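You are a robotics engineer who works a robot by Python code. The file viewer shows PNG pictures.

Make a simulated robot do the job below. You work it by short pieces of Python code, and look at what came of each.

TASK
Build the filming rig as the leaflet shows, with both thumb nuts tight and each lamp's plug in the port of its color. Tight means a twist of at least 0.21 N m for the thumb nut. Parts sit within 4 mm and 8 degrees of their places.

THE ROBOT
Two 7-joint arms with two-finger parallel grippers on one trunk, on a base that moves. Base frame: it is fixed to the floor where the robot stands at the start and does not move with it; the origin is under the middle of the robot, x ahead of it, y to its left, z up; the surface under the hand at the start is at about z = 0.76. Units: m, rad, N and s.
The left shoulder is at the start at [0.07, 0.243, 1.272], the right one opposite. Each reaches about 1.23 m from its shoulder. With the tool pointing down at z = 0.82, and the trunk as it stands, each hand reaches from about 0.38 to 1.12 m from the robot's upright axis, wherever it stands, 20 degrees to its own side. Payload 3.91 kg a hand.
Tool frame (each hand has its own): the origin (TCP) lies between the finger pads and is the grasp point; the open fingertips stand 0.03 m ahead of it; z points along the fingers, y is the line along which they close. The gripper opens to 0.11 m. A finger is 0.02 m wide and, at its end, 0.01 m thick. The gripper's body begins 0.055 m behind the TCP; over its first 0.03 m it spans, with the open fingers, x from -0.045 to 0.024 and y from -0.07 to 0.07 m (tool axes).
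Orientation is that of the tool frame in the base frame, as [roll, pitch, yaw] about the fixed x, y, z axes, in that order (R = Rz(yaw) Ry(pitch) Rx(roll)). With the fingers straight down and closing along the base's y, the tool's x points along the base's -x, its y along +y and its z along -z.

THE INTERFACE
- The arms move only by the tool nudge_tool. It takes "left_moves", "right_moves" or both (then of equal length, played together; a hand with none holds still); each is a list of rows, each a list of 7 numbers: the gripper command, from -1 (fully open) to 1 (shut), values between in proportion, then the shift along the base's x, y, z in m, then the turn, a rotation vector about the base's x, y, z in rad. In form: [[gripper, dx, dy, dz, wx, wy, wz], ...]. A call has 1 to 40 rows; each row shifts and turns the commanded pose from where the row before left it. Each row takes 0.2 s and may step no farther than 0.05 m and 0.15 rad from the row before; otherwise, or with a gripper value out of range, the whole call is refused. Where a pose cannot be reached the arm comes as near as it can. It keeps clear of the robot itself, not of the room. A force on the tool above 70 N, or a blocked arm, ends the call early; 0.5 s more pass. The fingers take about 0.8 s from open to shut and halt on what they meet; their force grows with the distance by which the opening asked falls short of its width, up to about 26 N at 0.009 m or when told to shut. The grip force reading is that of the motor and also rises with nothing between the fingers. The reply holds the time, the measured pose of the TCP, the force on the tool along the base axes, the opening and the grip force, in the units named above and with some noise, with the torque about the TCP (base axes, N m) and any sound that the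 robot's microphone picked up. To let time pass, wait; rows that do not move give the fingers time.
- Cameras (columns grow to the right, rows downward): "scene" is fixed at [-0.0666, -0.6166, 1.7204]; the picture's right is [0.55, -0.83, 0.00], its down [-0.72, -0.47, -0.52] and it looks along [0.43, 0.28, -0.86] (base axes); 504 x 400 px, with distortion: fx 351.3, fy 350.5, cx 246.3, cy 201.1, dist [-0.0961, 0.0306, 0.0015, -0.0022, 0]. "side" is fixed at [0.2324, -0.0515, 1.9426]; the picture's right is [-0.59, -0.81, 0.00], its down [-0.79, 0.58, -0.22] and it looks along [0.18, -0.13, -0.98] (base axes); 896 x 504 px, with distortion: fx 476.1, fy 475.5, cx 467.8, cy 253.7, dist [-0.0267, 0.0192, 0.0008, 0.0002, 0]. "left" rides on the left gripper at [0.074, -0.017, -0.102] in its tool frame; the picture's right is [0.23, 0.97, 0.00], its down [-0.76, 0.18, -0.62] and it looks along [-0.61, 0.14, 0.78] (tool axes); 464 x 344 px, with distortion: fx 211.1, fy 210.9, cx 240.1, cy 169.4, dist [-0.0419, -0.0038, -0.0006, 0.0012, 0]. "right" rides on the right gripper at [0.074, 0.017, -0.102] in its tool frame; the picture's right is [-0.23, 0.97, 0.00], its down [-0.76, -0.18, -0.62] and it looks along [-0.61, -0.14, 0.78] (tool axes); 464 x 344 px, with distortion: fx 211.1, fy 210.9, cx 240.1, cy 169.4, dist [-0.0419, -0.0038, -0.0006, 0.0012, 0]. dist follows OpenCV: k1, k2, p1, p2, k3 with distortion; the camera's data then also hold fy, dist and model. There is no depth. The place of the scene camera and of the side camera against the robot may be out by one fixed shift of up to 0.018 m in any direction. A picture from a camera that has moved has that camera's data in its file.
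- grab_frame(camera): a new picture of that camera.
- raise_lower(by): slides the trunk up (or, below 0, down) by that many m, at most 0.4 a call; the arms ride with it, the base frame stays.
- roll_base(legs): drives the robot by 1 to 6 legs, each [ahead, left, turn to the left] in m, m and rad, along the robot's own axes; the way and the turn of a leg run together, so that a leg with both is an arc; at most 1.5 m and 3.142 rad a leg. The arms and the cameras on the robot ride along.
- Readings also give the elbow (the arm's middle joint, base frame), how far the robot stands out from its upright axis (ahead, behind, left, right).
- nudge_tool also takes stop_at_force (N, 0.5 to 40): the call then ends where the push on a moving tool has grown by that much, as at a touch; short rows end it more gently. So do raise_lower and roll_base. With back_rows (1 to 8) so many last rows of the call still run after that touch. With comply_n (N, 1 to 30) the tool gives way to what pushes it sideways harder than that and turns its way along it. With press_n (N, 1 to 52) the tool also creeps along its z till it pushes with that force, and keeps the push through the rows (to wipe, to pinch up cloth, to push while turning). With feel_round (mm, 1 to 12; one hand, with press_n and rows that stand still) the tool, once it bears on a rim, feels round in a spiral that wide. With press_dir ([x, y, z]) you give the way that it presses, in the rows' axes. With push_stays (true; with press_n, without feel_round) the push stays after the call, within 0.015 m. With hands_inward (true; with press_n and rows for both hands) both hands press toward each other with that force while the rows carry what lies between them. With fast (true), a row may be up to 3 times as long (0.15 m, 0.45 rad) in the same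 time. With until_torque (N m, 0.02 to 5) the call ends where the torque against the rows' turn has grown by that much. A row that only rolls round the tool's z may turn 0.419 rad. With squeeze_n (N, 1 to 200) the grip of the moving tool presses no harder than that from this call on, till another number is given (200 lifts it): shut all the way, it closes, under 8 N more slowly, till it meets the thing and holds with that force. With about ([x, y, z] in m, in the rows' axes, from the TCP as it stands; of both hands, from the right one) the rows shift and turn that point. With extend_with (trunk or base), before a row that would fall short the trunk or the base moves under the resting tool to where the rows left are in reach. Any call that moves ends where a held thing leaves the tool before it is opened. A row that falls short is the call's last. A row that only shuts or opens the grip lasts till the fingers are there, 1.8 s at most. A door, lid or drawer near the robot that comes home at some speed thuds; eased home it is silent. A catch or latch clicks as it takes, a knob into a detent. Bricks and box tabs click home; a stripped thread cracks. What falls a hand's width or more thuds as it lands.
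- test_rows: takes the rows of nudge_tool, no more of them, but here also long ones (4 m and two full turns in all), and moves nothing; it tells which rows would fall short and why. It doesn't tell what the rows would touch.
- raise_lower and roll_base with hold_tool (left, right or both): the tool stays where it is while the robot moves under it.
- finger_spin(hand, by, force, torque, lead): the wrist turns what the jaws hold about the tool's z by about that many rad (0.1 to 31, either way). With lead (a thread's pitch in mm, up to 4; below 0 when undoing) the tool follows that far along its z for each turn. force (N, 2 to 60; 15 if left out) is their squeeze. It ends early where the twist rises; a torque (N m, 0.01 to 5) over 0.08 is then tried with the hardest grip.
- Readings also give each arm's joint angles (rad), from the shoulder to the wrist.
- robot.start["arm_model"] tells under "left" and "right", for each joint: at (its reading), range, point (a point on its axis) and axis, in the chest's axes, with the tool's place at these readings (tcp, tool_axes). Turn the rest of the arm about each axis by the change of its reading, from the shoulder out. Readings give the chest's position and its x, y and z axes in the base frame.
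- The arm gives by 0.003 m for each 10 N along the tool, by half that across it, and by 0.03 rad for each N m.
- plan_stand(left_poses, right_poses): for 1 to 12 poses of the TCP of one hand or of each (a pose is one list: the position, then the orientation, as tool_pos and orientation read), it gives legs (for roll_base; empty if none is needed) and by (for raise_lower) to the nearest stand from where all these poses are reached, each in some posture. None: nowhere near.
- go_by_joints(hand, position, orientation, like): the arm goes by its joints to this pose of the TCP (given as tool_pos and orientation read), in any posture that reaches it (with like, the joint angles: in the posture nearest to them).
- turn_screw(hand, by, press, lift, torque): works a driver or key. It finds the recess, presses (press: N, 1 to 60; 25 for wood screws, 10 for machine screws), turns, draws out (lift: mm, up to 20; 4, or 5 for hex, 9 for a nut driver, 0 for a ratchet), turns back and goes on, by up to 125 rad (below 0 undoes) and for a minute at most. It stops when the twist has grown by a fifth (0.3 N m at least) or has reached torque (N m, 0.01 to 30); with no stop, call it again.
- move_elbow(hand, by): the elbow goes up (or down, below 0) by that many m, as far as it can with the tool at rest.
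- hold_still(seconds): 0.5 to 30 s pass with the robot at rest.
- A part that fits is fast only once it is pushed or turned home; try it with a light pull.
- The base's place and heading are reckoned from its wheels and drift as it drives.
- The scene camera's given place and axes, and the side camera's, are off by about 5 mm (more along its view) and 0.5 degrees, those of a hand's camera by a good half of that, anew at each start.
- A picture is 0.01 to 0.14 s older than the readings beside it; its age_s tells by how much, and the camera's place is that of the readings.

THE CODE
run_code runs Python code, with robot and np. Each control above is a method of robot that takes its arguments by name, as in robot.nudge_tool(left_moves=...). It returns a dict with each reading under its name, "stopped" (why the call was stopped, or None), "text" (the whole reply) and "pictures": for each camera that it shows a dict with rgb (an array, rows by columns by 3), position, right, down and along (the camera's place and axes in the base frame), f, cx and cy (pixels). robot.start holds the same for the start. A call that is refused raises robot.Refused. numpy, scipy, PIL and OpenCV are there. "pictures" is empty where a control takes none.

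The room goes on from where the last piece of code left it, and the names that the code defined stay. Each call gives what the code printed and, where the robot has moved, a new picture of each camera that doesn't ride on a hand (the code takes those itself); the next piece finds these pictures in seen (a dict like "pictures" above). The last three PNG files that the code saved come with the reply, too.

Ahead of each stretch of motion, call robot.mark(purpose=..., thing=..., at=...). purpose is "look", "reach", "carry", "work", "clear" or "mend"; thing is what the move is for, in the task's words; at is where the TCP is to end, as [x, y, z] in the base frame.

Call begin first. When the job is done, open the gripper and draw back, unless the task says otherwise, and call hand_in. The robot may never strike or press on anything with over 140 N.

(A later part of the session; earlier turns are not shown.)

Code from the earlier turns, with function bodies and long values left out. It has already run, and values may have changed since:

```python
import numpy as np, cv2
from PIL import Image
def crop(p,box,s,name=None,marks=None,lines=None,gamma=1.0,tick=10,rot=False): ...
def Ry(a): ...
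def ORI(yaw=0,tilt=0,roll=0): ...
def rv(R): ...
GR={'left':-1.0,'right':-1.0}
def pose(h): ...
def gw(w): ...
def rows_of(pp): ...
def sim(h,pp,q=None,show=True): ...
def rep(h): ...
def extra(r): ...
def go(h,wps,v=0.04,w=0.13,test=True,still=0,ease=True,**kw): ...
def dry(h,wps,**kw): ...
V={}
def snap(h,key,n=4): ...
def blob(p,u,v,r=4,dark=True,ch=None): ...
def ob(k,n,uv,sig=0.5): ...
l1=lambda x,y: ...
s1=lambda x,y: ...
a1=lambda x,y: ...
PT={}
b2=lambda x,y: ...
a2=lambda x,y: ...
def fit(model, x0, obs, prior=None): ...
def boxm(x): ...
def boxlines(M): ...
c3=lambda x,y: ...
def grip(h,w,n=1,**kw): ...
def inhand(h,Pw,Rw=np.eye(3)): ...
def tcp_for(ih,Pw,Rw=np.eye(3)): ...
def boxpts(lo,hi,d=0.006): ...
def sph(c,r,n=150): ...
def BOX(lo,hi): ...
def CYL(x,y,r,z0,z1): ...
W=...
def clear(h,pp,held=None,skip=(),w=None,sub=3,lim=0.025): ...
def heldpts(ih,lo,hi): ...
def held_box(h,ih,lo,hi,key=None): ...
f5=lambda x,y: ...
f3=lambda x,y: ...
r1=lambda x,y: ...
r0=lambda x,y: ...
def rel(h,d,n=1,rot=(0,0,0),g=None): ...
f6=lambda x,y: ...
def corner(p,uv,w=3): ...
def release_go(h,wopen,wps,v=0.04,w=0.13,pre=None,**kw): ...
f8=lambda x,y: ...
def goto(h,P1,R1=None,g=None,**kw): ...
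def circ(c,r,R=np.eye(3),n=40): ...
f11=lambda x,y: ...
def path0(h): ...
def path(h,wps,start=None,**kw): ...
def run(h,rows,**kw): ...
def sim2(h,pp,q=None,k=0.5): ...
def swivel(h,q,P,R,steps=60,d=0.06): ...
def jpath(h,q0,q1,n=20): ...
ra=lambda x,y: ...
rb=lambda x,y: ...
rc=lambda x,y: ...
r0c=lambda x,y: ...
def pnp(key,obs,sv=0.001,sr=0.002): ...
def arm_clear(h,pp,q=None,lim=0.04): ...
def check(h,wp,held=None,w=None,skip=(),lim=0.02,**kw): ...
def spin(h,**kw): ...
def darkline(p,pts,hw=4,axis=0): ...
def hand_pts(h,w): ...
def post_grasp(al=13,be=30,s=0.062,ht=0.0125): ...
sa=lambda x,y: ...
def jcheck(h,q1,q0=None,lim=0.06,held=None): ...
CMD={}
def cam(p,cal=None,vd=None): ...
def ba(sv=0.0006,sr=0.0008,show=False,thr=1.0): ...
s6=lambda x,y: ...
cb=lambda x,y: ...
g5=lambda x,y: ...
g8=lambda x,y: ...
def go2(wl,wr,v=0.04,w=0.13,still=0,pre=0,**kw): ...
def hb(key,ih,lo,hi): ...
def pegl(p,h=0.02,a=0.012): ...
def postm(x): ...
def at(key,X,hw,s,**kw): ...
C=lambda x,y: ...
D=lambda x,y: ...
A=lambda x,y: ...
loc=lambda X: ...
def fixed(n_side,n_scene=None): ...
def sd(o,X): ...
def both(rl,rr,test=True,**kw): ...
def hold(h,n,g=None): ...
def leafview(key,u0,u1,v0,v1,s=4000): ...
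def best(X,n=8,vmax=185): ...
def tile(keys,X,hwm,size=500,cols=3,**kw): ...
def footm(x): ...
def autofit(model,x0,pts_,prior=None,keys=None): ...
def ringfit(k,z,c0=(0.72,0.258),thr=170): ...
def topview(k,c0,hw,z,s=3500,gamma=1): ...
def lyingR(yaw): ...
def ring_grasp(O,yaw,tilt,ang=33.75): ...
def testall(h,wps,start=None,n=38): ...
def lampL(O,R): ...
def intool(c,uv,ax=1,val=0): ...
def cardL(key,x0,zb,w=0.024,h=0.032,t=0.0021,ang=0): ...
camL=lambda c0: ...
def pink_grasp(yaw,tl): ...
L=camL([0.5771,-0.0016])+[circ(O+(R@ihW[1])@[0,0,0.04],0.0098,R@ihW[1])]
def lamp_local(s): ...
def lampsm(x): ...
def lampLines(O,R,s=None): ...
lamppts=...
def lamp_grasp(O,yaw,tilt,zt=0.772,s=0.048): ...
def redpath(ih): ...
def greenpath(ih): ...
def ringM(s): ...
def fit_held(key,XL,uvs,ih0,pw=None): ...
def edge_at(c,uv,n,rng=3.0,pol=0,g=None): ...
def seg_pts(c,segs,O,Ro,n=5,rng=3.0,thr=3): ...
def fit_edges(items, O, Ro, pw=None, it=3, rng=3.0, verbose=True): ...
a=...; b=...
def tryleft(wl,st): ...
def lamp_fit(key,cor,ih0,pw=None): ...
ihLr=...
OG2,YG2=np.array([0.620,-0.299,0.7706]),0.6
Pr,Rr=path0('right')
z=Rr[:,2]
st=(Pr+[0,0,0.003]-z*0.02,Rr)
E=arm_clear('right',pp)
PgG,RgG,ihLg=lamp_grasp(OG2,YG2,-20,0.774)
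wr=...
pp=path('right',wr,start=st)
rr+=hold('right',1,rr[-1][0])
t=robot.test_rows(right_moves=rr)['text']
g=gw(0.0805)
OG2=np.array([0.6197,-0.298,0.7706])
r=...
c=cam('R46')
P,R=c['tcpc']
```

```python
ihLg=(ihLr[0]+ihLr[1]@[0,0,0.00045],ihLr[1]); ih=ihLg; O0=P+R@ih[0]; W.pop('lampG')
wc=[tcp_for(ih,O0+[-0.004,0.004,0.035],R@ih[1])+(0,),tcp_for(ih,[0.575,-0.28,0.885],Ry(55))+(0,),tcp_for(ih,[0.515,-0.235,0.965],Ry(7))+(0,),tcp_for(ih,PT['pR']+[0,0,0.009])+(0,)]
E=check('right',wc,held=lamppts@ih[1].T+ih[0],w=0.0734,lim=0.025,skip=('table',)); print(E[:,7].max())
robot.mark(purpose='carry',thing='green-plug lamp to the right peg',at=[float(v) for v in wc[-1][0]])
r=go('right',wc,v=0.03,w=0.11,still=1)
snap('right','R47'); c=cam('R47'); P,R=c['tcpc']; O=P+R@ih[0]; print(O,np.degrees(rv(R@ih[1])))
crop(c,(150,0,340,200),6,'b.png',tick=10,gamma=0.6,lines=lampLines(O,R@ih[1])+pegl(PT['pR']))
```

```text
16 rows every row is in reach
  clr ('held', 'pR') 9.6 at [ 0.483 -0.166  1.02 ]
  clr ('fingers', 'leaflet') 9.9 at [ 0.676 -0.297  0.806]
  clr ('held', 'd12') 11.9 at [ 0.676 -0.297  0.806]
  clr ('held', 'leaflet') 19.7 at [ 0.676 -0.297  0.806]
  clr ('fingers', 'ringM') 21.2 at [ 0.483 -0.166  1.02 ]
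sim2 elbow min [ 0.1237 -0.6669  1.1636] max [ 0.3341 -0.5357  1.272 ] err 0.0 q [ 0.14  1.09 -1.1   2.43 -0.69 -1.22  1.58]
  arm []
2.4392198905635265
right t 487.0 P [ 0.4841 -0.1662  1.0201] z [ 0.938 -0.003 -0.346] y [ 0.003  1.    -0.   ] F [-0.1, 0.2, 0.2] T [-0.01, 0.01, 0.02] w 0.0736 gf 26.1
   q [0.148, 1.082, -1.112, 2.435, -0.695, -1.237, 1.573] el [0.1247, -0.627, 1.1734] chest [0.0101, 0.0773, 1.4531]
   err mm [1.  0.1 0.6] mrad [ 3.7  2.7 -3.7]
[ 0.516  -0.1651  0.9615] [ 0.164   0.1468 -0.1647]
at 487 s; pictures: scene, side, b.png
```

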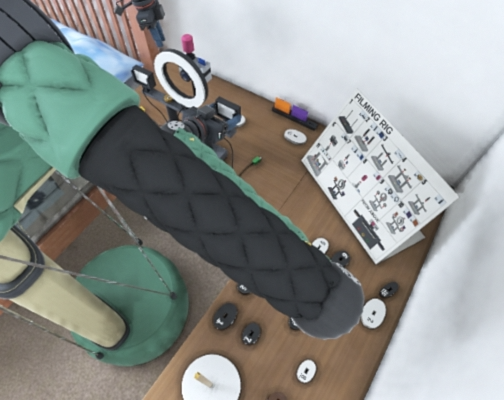

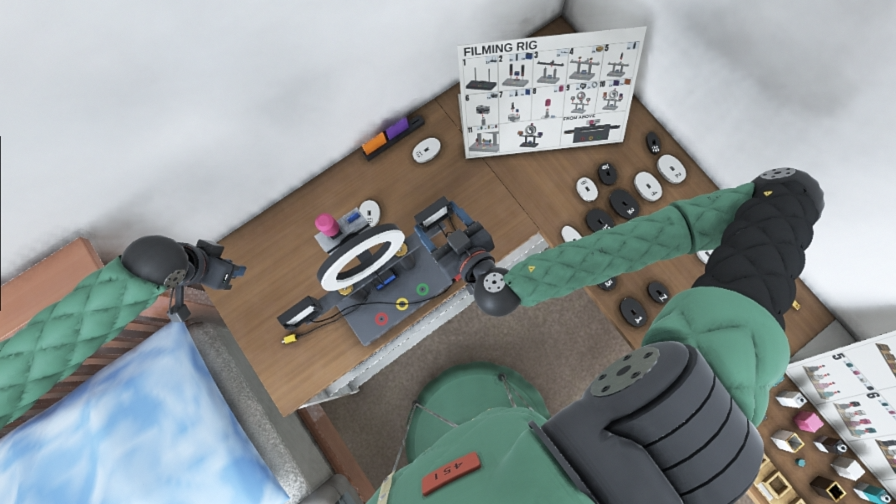

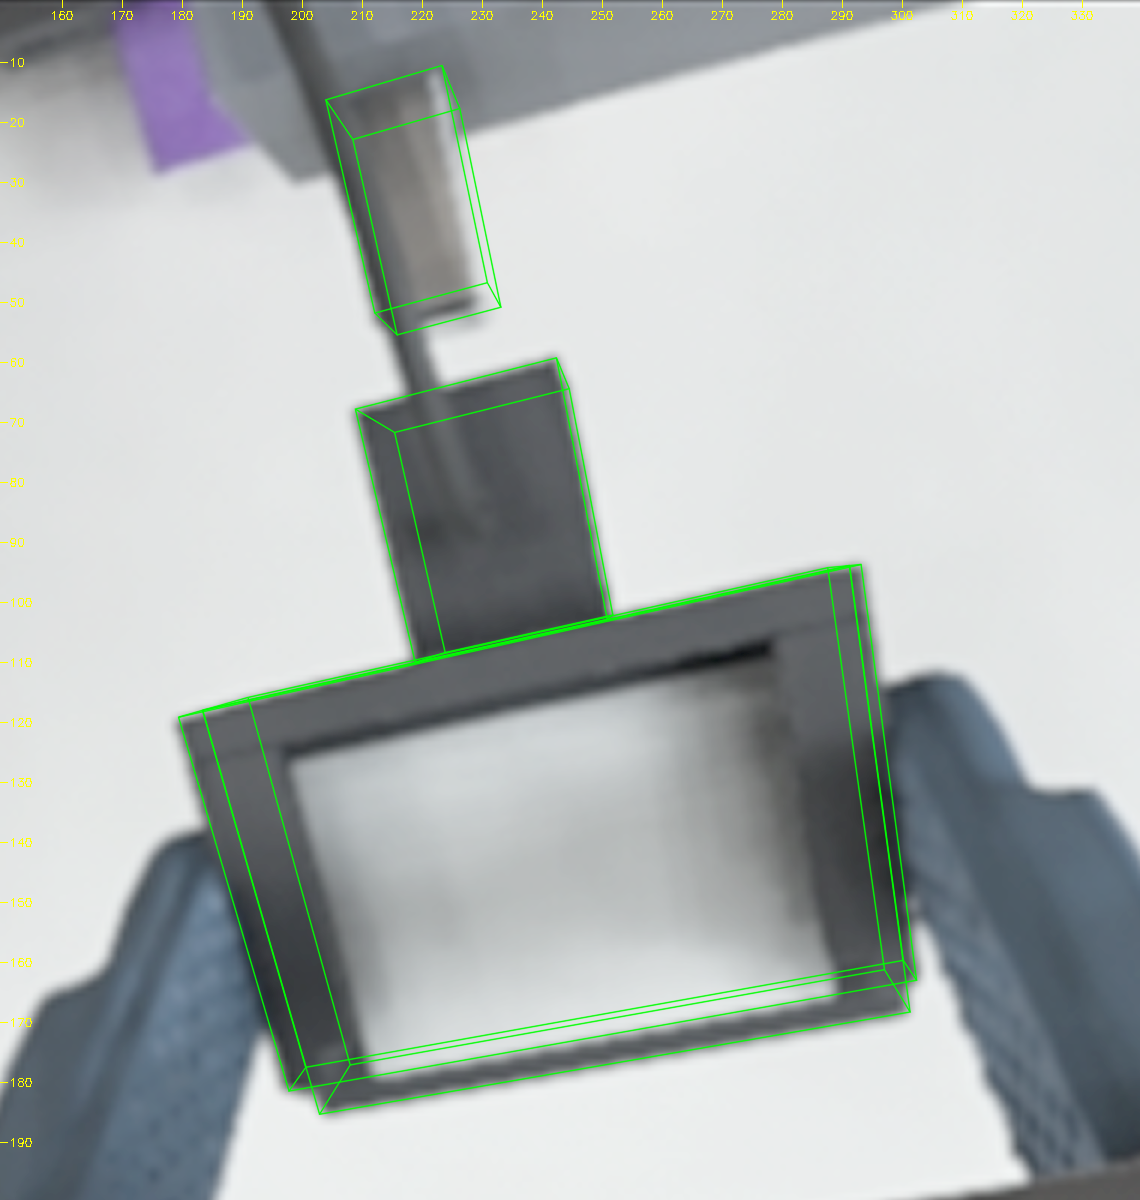

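```python
import inspect
print(pose('right')); print(pose('left'))
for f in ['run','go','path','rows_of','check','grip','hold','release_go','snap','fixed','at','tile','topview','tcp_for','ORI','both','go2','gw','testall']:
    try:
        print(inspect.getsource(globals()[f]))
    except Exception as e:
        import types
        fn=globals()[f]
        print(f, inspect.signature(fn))
print(W.keys())
print(PT)
print(CMD, GR)
```

```text
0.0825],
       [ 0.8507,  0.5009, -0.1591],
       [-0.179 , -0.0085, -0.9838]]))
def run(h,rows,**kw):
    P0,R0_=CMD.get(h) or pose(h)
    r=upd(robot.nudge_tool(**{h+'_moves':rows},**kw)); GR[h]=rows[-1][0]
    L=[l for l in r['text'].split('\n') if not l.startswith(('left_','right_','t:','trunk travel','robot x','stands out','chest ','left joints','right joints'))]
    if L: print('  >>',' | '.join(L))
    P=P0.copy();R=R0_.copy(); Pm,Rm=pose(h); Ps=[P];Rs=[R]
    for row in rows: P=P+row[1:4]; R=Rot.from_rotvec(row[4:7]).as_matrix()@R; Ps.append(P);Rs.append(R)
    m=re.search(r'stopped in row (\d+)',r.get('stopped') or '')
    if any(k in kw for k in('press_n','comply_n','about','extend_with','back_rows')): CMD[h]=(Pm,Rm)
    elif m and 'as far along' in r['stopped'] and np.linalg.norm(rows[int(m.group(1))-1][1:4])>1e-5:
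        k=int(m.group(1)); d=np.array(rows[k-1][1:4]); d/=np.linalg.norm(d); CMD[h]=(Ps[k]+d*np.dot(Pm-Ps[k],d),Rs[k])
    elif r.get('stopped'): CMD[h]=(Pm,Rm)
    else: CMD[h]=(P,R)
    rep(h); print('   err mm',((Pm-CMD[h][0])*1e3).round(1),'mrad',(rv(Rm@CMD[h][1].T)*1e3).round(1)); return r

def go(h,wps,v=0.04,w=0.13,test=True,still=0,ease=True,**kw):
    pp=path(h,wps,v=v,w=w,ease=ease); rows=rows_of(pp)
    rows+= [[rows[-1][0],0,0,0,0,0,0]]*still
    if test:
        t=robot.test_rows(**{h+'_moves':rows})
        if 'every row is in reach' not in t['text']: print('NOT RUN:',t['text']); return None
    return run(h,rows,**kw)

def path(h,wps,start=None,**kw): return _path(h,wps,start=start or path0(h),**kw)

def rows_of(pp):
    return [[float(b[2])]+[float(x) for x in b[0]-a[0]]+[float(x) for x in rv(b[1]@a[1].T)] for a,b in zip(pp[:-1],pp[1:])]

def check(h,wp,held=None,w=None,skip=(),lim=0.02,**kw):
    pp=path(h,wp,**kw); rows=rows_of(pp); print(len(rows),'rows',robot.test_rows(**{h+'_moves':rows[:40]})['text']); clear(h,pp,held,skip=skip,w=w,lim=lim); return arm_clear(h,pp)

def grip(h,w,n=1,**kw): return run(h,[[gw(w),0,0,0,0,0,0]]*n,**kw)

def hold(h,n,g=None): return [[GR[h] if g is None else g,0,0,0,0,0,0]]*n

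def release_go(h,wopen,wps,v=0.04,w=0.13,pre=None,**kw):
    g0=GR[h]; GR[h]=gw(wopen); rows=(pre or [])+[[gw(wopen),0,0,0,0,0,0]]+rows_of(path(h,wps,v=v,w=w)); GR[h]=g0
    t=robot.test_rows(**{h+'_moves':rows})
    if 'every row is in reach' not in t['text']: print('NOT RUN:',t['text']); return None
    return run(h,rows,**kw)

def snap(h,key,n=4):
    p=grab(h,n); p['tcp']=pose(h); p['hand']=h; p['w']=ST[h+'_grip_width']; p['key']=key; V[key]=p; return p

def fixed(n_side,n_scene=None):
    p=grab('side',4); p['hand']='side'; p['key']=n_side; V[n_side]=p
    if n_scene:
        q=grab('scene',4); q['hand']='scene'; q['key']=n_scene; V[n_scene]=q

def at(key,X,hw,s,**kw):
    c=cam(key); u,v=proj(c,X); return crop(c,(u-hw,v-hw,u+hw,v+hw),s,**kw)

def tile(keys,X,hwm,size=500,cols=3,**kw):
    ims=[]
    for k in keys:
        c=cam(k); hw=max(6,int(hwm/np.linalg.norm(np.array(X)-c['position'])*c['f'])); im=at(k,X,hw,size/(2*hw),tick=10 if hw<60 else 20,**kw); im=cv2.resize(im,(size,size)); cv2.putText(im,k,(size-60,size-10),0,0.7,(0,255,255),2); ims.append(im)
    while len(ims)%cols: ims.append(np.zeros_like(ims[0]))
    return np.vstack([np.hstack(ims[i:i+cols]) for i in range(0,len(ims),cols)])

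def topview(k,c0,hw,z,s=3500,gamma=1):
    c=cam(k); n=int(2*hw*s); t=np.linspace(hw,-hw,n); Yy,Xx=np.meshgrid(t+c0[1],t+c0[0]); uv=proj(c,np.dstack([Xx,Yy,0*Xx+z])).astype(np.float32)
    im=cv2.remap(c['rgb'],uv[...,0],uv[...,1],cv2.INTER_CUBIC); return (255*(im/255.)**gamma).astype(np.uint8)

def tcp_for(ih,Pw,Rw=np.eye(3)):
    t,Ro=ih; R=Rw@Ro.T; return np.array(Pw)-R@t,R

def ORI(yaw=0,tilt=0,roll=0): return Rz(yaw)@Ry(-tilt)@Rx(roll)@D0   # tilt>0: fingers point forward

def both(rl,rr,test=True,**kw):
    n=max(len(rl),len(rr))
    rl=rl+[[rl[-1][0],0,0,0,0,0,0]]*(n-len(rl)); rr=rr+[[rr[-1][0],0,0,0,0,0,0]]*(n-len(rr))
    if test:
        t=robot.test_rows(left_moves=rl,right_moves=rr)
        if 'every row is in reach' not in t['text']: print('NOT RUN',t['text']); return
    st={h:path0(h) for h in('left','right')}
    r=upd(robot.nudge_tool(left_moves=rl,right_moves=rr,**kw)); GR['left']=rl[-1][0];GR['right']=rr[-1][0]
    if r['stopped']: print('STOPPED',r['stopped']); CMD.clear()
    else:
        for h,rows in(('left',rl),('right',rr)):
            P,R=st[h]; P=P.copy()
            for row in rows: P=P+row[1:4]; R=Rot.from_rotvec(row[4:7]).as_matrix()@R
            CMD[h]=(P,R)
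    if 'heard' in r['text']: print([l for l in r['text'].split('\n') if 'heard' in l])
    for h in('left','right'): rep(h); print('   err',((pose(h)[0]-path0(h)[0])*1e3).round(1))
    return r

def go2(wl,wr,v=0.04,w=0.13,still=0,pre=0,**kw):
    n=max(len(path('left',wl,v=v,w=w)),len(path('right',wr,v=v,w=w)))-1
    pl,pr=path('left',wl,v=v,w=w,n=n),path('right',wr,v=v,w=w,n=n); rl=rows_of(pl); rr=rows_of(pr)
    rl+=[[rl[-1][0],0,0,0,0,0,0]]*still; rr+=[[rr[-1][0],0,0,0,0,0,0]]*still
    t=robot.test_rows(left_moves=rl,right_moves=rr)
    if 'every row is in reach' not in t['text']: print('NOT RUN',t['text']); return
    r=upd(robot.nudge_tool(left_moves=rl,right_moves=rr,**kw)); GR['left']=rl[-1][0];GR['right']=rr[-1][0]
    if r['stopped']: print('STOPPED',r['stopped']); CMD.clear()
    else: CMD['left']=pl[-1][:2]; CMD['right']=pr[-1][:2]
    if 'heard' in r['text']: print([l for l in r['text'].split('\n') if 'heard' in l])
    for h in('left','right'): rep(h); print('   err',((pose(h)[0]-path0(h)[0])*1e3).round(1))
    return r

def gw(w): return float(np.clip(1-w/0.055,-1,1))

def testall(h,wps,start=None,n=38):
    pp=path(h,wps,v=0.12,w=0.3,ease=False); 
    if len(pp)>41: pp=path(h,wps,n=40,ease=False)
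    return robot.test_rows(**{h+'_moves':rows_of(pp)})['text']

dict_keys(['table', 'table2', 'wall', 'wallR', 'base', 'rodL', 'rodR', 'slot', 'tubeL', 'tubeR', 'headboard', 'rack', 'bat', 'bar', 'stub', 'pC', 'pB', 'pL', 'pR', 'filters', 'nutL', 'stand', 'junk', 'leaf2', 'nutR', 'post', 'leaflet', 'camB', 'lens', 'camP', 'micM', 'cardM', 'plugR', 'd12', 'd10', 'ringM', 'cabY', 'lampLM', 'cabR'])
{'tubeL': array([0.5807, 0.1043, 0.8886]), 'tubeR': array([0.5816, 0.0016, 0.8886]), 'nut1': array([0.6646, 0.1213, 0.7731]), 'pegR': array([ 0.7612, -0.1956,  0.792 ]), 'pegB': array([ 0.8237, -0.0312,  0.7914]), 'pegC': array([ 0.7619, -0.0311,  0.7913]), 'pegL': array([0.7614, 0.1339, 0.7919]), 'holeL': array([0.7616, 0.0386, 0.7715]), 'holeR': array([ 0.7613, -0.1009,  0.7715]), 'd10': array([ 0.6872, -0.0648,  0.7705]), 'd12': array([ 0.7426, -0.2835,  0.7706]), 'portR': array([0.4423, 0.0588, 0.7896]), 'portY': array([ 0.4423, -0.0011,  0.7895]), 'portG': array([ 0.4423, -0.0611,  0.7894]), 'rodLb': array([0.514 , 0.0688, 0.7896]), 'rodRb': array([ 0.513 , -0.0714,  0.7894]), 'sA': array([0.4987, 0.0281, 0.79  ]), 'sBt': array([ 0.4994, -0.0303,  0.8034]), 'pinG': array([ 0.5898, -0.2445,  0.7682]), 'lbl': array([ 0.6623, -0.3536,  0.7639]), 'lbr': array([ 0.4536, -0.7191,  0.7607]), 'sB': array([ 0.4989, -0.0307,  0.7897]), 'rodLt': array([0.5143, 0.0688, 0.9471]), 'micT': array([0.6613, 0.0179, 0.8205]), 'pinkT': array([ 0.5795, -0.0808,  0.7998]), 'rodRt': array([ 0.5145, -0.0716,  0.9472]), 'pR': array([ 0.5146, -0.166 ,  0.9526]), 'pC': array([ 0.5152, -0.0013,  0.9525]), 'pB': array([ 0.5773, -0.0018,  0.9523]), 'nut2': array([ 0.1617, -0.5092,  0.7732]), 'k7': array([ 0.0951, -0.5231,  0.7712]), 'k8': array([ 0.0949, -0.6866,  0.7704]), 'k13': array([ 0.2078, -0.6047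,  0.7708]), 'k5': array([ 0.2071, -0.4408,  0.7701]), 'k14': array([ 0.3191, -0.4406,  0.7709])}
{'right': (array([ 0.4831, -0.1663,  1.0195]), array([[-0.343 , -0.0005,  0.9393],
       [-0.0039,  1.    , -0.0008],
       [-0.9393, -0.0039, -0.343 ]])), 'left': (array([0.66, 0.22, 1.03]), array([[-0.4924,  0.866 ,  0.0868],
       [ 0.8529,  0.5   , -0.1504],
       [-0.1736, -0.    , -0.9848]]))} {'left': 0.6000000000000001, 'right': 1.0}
at 487 s; pictures: none, as the robot has not moved
```

```python
robot.mark(purpose='carry',thing='panel lamp with the green plug',at=[0.483,-0.1677,0.991])
r=run('right',[[1,-0.001,-0.0014,-0.004,0,0,0]]+[[1,0,0,-0.004,0,0,0]]*7, stop_at_force=8)
P,R=pose('right'); print('socket',P+R@ih[0])
snap('right','R48')
```

```text
right t 488.9 P [ 0.4845 -0.1666  0.9899] z [ 0.941  0.    -0.338] y [0.    1.    0.002] F [4.1, 2.8, 2.9] T [0.07, -0.14, 0.05] w 0.0736 gf 25.8
   q [0.119, 1.068, -1.117, 2.379, -0.75, -1.203, 1.616] el [0.1196, -0.6172, 1.1705] chest [0.0113, 0.079, 1.4542]
   err mm [2.4 1.1 2.4] mrad [ 6.2 -5.3 -0.9]
socket [ 0.5163 -0.166   0.9321]
at 489 s; pictures: scene, side
```

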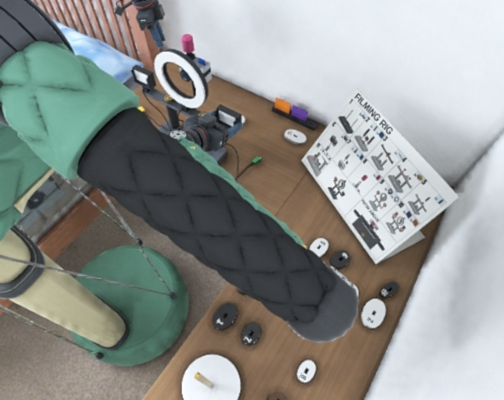

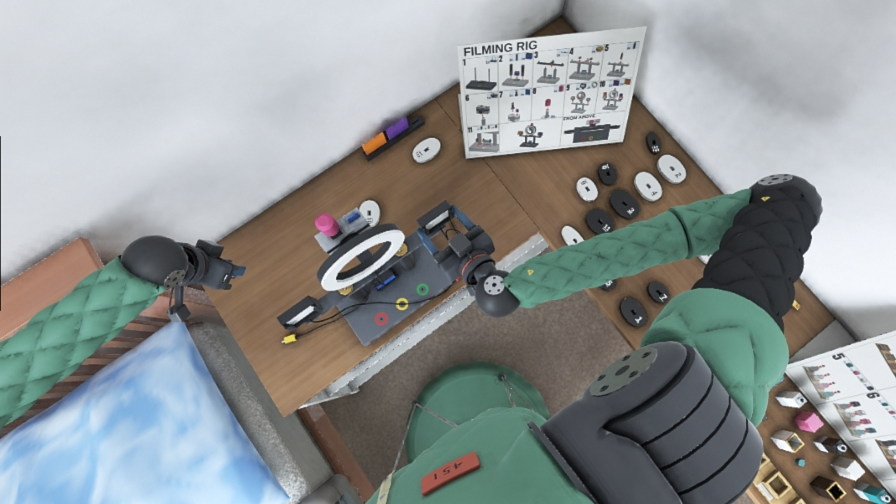

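```python
import inspect
c=cam('R48'); 
im=cv2.resize(c['rgb'],None,fx=2.5,fy=2.5,interpolation=cv2.INTER_CUBIC)
from PIL import Image
Image.fromarray(im).save('a.png')
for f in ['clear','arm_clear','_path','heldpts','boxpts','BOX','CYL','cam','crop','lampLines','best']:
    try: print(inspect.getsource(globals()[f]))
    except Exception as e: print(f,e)
for k,v in W.items(): print(k, v if not callable(v) else 'fn')
```

```text
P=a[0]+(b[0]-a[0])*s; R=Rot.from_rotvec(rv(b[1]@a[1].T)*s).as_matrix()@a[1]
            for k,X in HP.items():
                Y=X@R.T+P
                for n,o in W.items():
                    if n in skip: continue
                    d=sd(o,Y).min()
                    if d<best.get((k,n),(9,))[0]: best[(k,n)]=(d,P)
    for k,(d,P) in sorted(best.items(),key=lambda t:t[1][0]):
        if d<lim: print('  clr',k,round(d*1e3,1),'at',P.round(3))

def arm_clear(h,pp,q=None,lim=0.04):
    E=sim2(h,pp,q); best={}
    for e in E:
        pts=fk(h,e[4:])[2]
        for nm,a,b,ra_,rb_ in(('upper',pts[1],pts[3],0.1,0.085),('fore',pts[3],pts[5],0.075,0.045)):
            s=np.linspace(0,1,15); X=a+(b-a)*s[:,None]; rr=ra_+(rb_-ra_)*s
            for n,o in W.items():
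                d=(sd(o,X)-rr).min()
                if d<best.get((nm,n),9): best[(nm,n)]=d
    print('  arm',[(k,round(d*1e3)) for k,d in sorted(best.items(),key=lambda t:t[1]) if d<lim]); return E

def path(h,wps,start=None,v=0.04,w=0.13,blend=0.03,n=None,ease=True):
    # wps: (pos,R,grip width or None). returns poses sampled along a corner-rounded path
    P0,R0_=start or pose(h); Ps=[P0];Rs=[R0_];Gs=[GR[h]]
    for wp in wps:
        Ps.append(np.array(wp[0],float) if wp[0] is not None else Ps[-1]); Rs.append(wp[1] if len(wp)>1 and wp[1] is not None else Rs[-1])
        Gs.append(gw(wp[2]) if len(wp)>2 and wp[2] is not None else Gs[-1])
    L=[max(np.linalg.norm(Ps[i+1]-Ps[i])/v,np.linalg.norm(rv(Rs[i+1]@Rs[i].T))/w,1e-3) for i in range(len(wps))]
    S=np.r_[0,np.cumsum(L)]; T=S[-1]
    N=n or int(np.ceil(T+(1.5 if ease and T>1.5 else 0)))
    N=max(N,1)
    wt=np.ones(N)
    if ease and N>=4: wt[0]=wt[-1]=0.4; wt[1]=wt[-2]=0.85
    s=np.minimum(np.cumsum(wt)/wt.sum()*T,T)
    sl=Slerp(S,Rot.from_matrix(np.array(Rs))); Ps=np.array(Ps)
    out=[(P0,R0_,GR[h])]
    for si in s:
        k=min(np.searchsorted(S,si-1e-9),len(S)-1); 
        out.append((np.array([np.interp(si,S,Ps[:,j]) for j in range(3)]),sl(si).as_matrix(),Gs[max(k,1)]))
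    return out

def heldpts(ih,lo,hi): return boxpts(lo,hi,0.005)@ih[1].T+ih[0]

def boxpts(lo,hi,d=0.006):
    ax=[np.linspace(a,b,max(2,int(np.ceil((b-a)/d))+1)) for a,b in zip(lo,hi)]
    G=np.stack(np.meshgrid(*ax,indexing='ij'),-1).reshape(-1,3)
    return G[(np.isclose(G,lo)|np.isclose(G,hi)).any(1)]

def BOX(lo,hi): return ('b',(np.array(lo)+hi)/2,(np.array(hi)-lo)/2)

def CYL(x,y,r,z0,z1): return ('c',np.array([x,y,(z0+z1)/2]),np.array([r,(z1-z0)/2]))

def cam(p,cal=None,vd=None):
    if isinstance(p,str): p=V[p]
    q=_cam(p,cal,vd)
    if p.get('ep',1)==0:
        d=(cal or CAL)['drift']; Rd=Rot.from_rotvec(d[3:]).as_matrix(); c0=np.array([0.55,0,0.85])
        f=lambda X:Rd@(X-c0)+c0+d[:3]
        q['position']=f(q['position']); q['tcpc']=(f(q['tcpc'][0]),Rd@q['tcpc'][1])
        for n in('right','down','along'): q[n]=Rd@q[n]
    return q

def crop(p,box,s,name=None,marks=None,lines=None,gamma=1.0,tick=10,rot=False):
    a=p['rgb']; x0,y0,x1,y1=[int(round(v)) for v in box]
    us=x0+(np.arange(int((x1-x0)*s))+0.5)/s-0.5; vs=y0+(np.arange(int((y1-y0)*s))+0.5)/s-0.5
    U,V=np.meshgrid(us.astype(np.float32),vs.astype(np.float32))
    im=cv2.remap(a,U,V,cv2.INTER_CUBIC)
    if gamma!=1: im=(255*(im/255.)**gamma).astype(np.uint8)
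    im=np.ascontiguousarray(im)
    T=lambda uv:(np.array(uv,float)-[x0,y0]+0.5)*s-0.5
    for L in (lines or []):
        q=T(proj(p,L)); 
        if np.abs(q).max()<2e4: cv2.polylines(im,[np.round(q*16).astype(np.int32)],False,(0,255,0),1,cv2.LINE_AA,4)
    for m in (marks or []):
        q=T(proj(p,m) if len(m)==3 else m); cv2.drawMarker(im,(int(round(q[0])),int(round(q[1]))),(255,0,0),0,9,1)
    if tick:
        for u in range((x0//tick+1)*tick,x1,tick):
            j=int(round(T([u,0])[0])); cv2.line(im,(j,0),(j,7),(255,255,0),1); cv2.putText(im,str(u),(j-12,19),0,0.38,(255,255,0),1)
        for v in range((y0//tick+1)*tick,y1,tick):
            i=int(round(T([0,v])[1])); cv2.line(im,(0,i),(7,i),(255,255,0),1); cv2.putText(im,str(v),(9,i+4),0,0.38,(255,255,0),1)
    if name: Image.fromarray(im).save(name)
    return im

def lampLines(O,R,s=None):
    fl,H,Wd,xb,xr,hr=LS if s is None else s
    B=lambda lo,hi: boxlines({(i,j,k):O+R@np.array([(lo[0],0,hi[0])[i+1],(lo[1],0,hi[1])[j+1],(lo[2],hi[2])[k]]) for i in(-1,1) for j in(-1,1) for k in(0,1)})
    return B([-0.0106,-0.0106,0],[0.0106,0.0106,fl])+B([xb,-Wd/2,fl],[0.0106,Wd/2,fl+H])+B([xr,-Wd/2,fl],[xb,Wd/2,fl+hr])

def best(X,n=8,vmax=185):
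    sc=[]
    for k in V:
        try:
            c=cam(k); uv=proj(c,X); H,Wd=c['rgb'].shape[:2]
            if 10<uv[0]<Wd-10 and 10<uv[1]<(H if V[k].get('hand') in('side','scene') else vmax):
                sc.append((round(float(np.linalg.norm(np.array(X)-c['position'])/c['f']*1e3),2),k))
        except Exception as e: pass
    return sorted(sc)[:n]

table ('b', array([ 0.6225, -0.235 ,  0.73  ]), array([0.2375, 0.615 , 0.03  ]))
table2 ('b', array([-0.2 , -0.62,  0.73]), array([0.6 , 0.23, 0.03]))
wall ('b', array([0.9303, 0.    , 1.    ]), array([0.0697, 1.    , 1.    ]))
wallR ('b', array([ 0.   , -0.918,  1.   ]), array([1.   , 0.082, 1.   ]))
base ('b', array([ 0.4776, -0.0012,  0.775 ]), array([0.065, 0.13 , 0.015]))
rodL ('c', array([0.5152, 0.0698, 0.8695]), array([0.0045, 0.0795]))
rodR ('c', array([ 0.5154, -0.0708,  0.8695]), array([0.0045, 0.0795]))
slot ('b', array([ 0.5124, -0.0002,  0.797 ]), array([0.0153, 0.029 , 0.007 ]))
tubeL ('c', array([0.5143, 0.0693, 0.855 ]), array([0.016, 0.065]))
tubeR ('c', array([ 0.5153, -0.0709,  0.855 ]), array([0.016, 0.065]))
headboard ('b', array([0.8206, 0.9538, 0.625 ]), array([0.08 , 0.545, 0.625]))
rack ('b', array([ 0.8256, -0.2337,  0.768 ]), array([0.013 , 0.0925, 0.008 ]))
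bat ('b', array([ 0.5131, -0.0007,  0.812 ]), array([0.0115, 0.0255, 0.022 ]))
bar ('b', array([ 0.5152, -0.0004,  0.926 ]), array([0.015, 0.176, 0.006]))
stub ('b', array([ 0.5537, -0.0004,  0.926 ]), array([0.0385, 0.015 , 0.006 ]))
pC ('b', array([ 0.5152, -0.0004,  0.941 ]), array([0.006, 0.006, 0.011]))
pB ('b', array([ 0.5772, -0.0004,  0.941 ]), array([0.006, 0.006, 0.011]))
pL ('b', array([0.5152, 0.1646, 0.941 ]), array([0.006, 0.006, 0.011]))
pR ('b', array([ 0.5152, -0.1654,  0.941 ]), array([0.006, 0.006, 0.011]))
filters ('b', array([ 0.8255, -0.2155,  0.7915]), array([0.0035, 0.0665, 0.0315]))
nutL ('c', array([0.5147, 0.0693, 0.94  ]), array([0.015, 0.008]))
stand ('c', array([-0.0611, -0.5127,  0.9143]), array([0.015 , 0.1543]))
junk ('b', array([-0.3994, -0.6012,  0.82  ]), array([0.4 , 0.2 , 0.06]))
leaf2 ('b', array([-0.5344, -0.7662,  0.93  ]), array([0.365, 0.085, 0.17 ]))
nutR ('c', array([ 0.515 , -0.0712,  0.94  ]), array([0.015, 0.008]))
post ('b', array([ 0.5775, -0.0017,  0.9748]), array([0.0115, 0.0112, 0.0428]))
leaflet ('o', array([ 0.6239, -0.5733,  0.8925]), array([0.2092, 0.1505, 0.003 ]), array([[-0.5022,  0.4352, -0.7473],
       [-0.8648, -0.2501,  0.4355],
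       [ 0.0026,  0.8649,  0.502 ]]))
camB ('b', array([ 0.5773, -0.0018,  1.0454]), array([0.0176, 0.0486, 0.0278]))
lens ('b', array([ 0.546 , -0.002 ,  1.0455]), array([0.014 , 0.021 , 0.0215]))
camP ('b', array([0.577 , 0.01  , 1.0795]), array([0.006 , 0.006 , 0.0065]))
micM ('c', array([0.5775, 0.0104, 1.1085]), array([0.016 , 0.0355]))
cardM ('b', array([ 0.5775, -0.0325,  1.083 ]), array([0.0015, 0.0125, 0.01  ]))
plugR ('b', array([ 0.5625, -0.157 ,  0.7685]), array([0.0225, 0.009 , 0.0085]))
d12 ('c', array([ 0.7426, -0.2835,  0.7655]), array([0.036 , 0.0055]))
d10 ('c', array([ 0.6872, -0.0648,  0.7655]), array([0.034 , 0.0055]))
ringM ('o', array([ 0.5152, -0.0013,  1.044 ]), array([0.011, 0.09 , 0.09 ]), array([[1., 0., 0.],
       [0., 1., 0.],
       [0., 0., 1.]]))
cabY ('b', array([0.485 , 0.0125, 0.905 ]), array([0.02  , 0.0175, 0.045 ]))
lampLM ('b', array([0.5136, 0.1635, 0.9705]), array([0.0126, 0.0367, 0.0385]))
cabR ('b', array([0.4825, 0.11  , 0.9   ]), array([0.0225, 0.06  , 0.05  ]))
at 489 s; pictures: a.png
```

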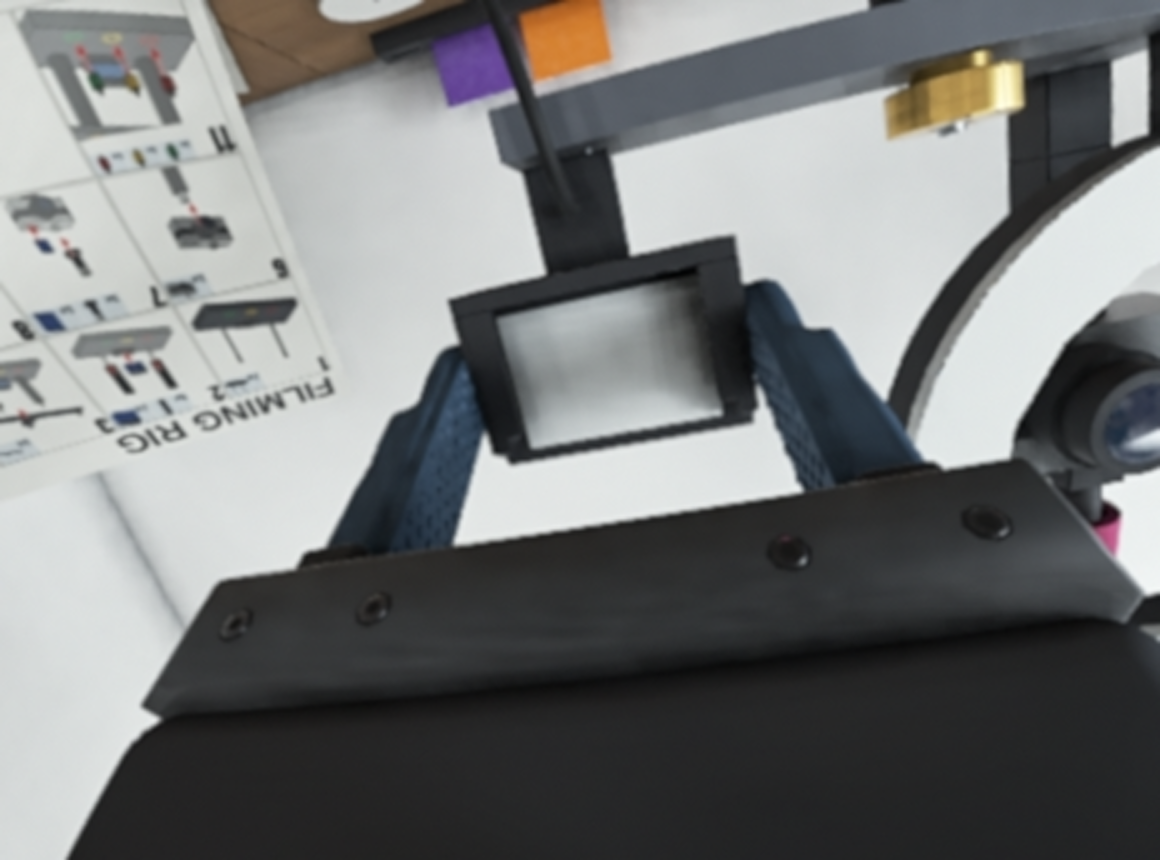

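```python
W['lampRM']=BOX([0.5005,-0.166-0.0367,0.932],[0.5262,-0.166+0.0367,1.009]); W.pop('plugR',None)
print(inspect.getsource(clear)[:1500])
RF=Ry(-15.5)@ORI(90,0); print(RF.round(3))
tipO=np.array([0.827,-0.1797,0.815]); PO=tipO-0.03*RF[:,2]; HO=PO-0.035*RF[:,2]
P,R=pose('right')
wp=[(P+[-0.012,0,0.025],R,0.086),([0.48,-0.20,1.075],ORI(10,52),0.086),([0.62,-0.22,1.08],ORI(55,28),0.04),([0.76,-0.19,0.98],RF,0.013),(HO,RF,0.013)]
g0=GR['right']; GR['right']=gw(0.086)
E=check('right',wp,lim=0.03); GR['right']=g0
print(np.array(E)[::3].round(2))
```

```text
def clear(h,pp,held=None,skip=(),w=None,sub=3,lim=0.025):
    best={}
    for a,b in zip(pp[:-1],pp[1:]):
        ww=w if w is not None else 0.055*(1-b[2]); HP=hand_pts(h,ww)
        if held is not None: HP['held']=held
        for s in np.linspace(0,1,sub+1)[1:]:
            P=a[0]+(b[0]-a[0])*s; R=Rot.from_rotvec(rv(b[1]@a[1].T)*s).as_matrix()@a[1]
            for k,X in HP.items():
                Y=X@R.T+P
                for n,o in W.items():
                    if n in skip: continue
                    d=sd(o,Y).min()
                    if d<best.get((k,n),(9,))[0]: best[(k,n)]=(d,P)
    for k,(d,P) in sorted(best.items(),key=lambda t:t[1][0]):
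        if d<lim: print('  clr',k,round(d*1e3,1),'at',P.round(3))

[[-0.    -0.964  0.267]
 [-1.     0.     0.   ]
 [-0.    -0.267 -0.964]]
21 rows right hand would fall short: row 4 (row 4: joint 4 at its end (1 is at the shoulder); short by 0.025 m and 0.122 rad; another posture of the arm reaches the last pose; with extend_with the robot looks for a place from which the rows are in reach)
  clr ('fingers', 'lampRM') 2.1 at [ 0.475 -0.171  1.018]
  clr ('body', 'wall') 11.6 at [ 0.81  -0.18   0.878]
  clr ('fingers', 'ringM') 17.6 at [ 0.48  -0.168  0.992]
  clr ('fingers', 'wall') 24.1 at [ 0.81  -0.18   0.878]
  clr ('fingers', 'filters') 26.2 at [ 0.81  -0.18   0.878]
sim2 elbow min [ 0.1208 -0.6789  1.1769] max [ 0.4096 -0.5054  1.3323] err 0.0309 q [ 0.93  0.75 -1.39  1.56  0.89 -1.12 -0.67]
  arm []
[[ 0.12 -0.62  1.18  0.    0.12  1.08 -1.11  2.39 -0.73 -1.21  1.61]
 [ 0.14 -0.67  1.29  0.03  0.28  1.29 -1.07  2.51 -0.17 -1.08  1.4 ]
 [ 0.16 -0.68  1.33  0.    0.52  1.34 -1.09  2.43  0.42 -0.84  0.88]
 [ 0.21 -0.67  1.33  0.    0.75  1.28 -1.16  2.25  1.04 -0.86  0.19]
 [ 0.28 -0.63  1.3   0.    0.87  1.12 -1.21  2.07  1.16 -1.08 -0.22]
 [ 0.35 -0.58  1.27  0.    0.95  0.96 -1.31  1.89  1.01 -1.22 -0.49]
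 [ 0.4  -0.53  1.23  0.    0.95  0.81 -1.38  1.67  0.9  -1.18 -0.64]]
at 489 s; pictures: scene, side
```

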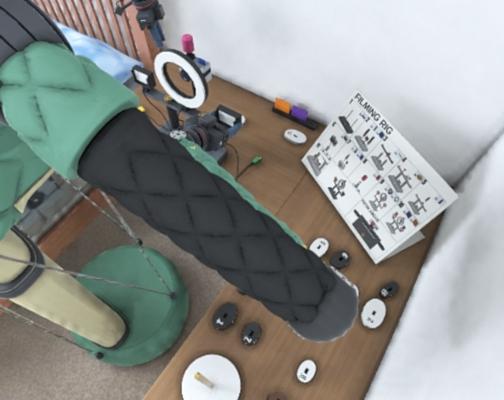

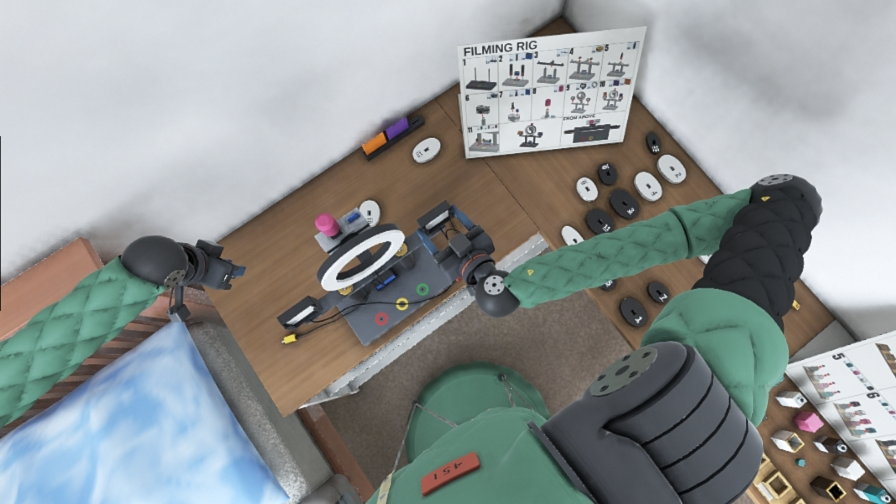

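```python
P,R=pose('right')
GR['right']=gw(0.088)
for wp in [[(P+[0.001,0,0.036],R,0.088),([0.525,-0.19,1.06],ORI(10,56),0.088),([0.62,-0.225,1.06],ORI(48,28),0.04),([0.76,-0.19,0.97],RF,0.013),(HO,RF,0.013)],
           [(P+[0.001,0,0.034],R,0.088),([0.53,-0.18,1.05],ORI(5,54),0.088),([0.63,-0.215,1.05],ORI(48,26),0.04),([0.76,-0.19,0.97],RF,0.013),(HO,RF,0.013)]]:
    E=check('right',wp,lim=0.03); print(np.array(E)[:8,7].round(3))
GR['right']=g0
```

```text
21 rows every row is in reach
  clr ('fingers', 'lampRM') 4.8 at [ 0.49  -0.169  1.029]
  clr ('body', 'wall') 11.6 at [ 0.81  -0.18   0.878]
  clr ('fingers', 'ringM') 15.0 at [ 0.486 -0.168  1.012]
  clr ('fingers', 'wall') 24.1 at [ 0.81  -0.18   0.878]
  clr ('fingers', 'filters') 26.2 at [ 0.81  -0.18   0.878]
sim2 elbow min [ 0.124  -0.6699  1.176 ] max [ 0.4168 -0.5069  1.326 ] err 0.0 q [ 0.97  0.76 -1.45  1.56  0.91 -1.1  -0.65]
  arm []
[2.389 2.434 2.454 2.459 2.436 2.401 2.36  2.313]
21 rows every row is in reach
  clr ('fingers', 'lampRM') 3.8 at [ 0.498 -0.17   1.031]
  clr ('body', 'wall') 11.6 at [ 0.81  -0.18   0.878]
  clr ('fingers', 'ringM') 14.6 at [ 0.486 -0.168  1.011]
  clr ('fingers', 'wall') 24.1 at [ 0.81  -0.18   0.878]
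  clr ('fingers', 'filters') 26.2 at [ 0.81  -0.18   0.878]
sim2 elbow min [ 0.1241 -0.6595  1.1761] max [ 0.415  -0.5066  1.3088] err 0.0 q [ 0.96  0.76 -1.44  1.56  0.9  -1.1  -0.66]
  arm []
[2.389 2.432 2.447 2.447 2.421 2.387 2.347 2.301]
at 489 s; pictures: scene, side
```

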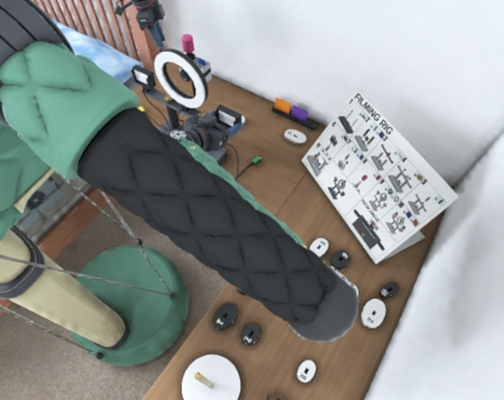

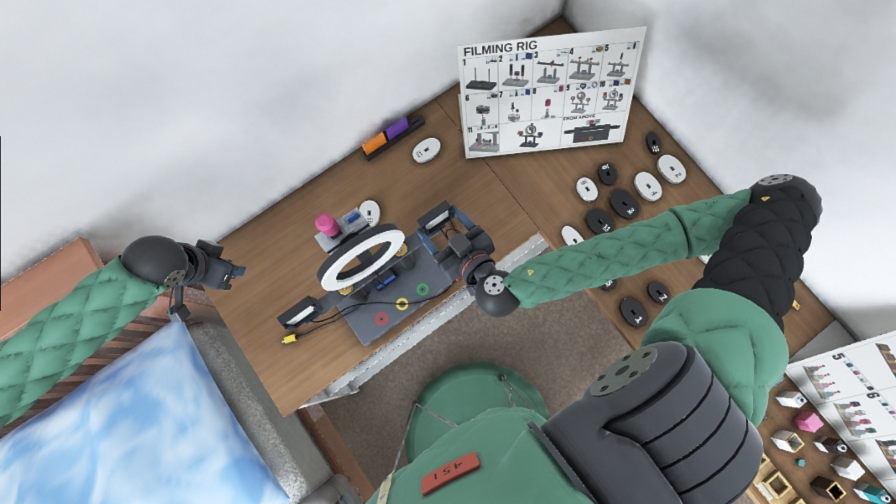

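```python
P,R=pose('right'); Pc,Rc=path0('right')
d=np.array([0.0013,0.0012,0.0015])
wp=[(P+[0.001,0.0005,0.040],R,0.088),([0.525,-0.19,1.062],ORI(10,56),0.088),([0.62,-0.225,1.06],ORI(48,28),0.04),([0.76,-0.19,0.97],RF,0.013),(HO,RF,0.013)]
GR['right']=gw(0.088); rows=rows_of(path('right',wp,start=(Pc+d,Rc))); GR['right']=1.0
rows=[[1,*d,0,0,0],[gw(0.088),0,0,0,0,0,0]]+rows
rows=[[float(x) for x in r] for r in rows]
print(robot.test_rows(right_moves=rows)['text'])
robot.mark(purpose='clear',thing='panel lamp with the green plug',at=list(wp[0][0]))
k=2
r=run('right',rows[:2])
robot.mark(purpose='reach',thing='orange filter',at=[float(x) for x in HO])
r=run('right',rows[2:])
snap('right','R49'); fixed('S19','C14')
Image.fromarray(cv2.resize(V['R49']['rgb'],None,fx=2.5,fy=2.5,interpolation=cv2.INTER_CUBIC)).save('a.png')
```

```text
every row is in reach
right t 489.5 P [ 0.4856 -0.1683  0.9892] z [ 0.939 -0.    -0.344] y [-0.     1.    -0.002] F [-0.1, 1.0, 0.0] T [0.01, 0.05, 0.0] w 0.0877 gf 0.0
   q [0.124, 1.068, -1.115, 2.379, -0.737, -1.203, 1.606] el [0.1196, -0.6196, 1.1665] chest [0.0101, 0.078, 1.4538]
   err mm [ 2.2 -1.8  0.2] mrad [ 2.   0.7 -0.2]
right t 494.2 P [ 0.8113 -0.18    0.8774] z [ 0.267  0.001 -0.964] y [-0.964 -0.001 -0.267] F [0.7, 0.1, 0.8] T [-0.03, 0.0, 0.0] w 0.0126 gf 0.0
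   q [0.958, 0.77, -1.429, 1.588, 0.89, -1.117, -0.639] el [0.4093, -0.5135, 1.2201] chest [0.0142, 0.0791, 1.4529]
   err mm [ 1.7 -0.3 -0.2] mrad [ 1.  -0.1  1.8]
at 494 s; pictures: scene, side, a.png
```

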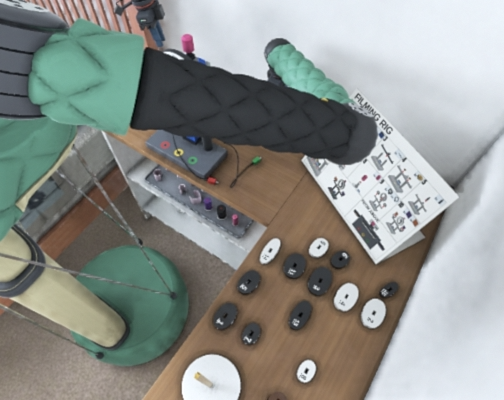

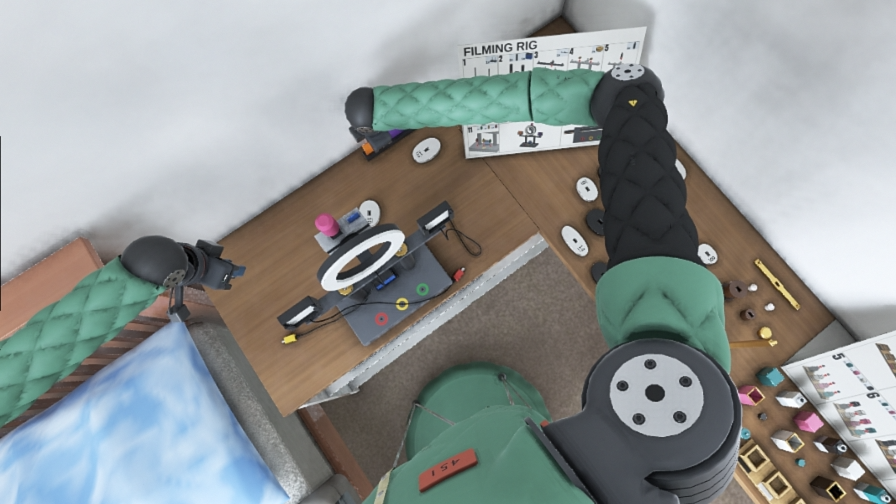

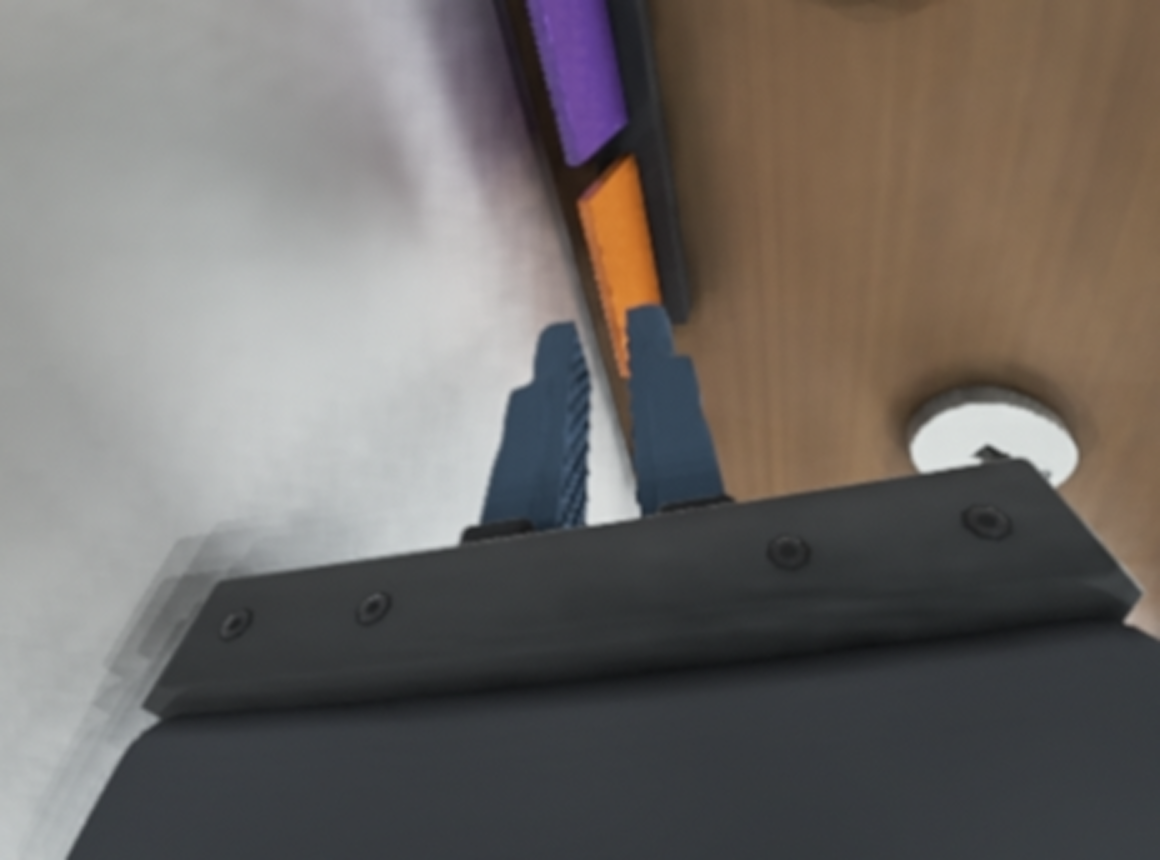

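```python
def bx(lo,hi,O=np.zeros(3),R=np.eye(3)):
    return boxlines({(i,j,k):O+R@np.array([(lo[0],0,hi[0])[i+1],(lo[1],0,hi[1])[j+1],(lo[2],hi[2])[k]]) for i in(-1,1) for j in(-1,1) for k in(0,1)})
c=cam('R49')
L=bx([0.824,-0.1797-0.0305,0.7754],[0.828,-0.1797+0.0305,0.823])+bx([0.824,-0.2517-0.0305,0.7754],[0.828,-0.2517+0.0305,0.823])
a=crop(c,(200,0,290,170),6,lines=L); b=crop(c,(200,0,290,170),6)
Image.fromarray(np.hstack([a,b])).save('a.png'); print(c['tcpc'][0],pose('right')[0])
```

```text
Traceback (most recent call last):
  File "code189", line 3, in <module>
    c=cam('R49')
  File "code74", line 9, in cam
    q=_cam(p,cal,vd)
  File "code29", line 10, in cam
    R=Rot.from_matrix(Rc(p).T@M0).as_matrix(); P=p['position']-R@t; P1,R1_=p['tcp']
                      ~~^^^
TypeError: 'numpy.ndarray' object is not callable
at 494 s; pictures: none, as the robot has not moved
```

```python
def Rc(p): return np.array([p['right'],p['down'],p['along']],float)
c=cam('R49')
L=bx([0.824,-0.1797-0.0305,0.7754],[0.828,-0.1797+0.0305,0.823])+bx([0.824,-0.2517-0.0305,0.7754],[0.828,-0.2517+0.0305,0.823])
a=crop(c,(200,0,290,170),6,lines=L); b=crop(c,(200,0,290,170),6)
Image.fromarray(np.hstack([a,b])).save('a.png'); print(c['tcpc'][0],pose('right')[0])
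```

```text
[ 0.8112 -0.1804  0.877 ] [ 0.8113 -0.18    0.8774]
at 494 s; pictures: a.png
```

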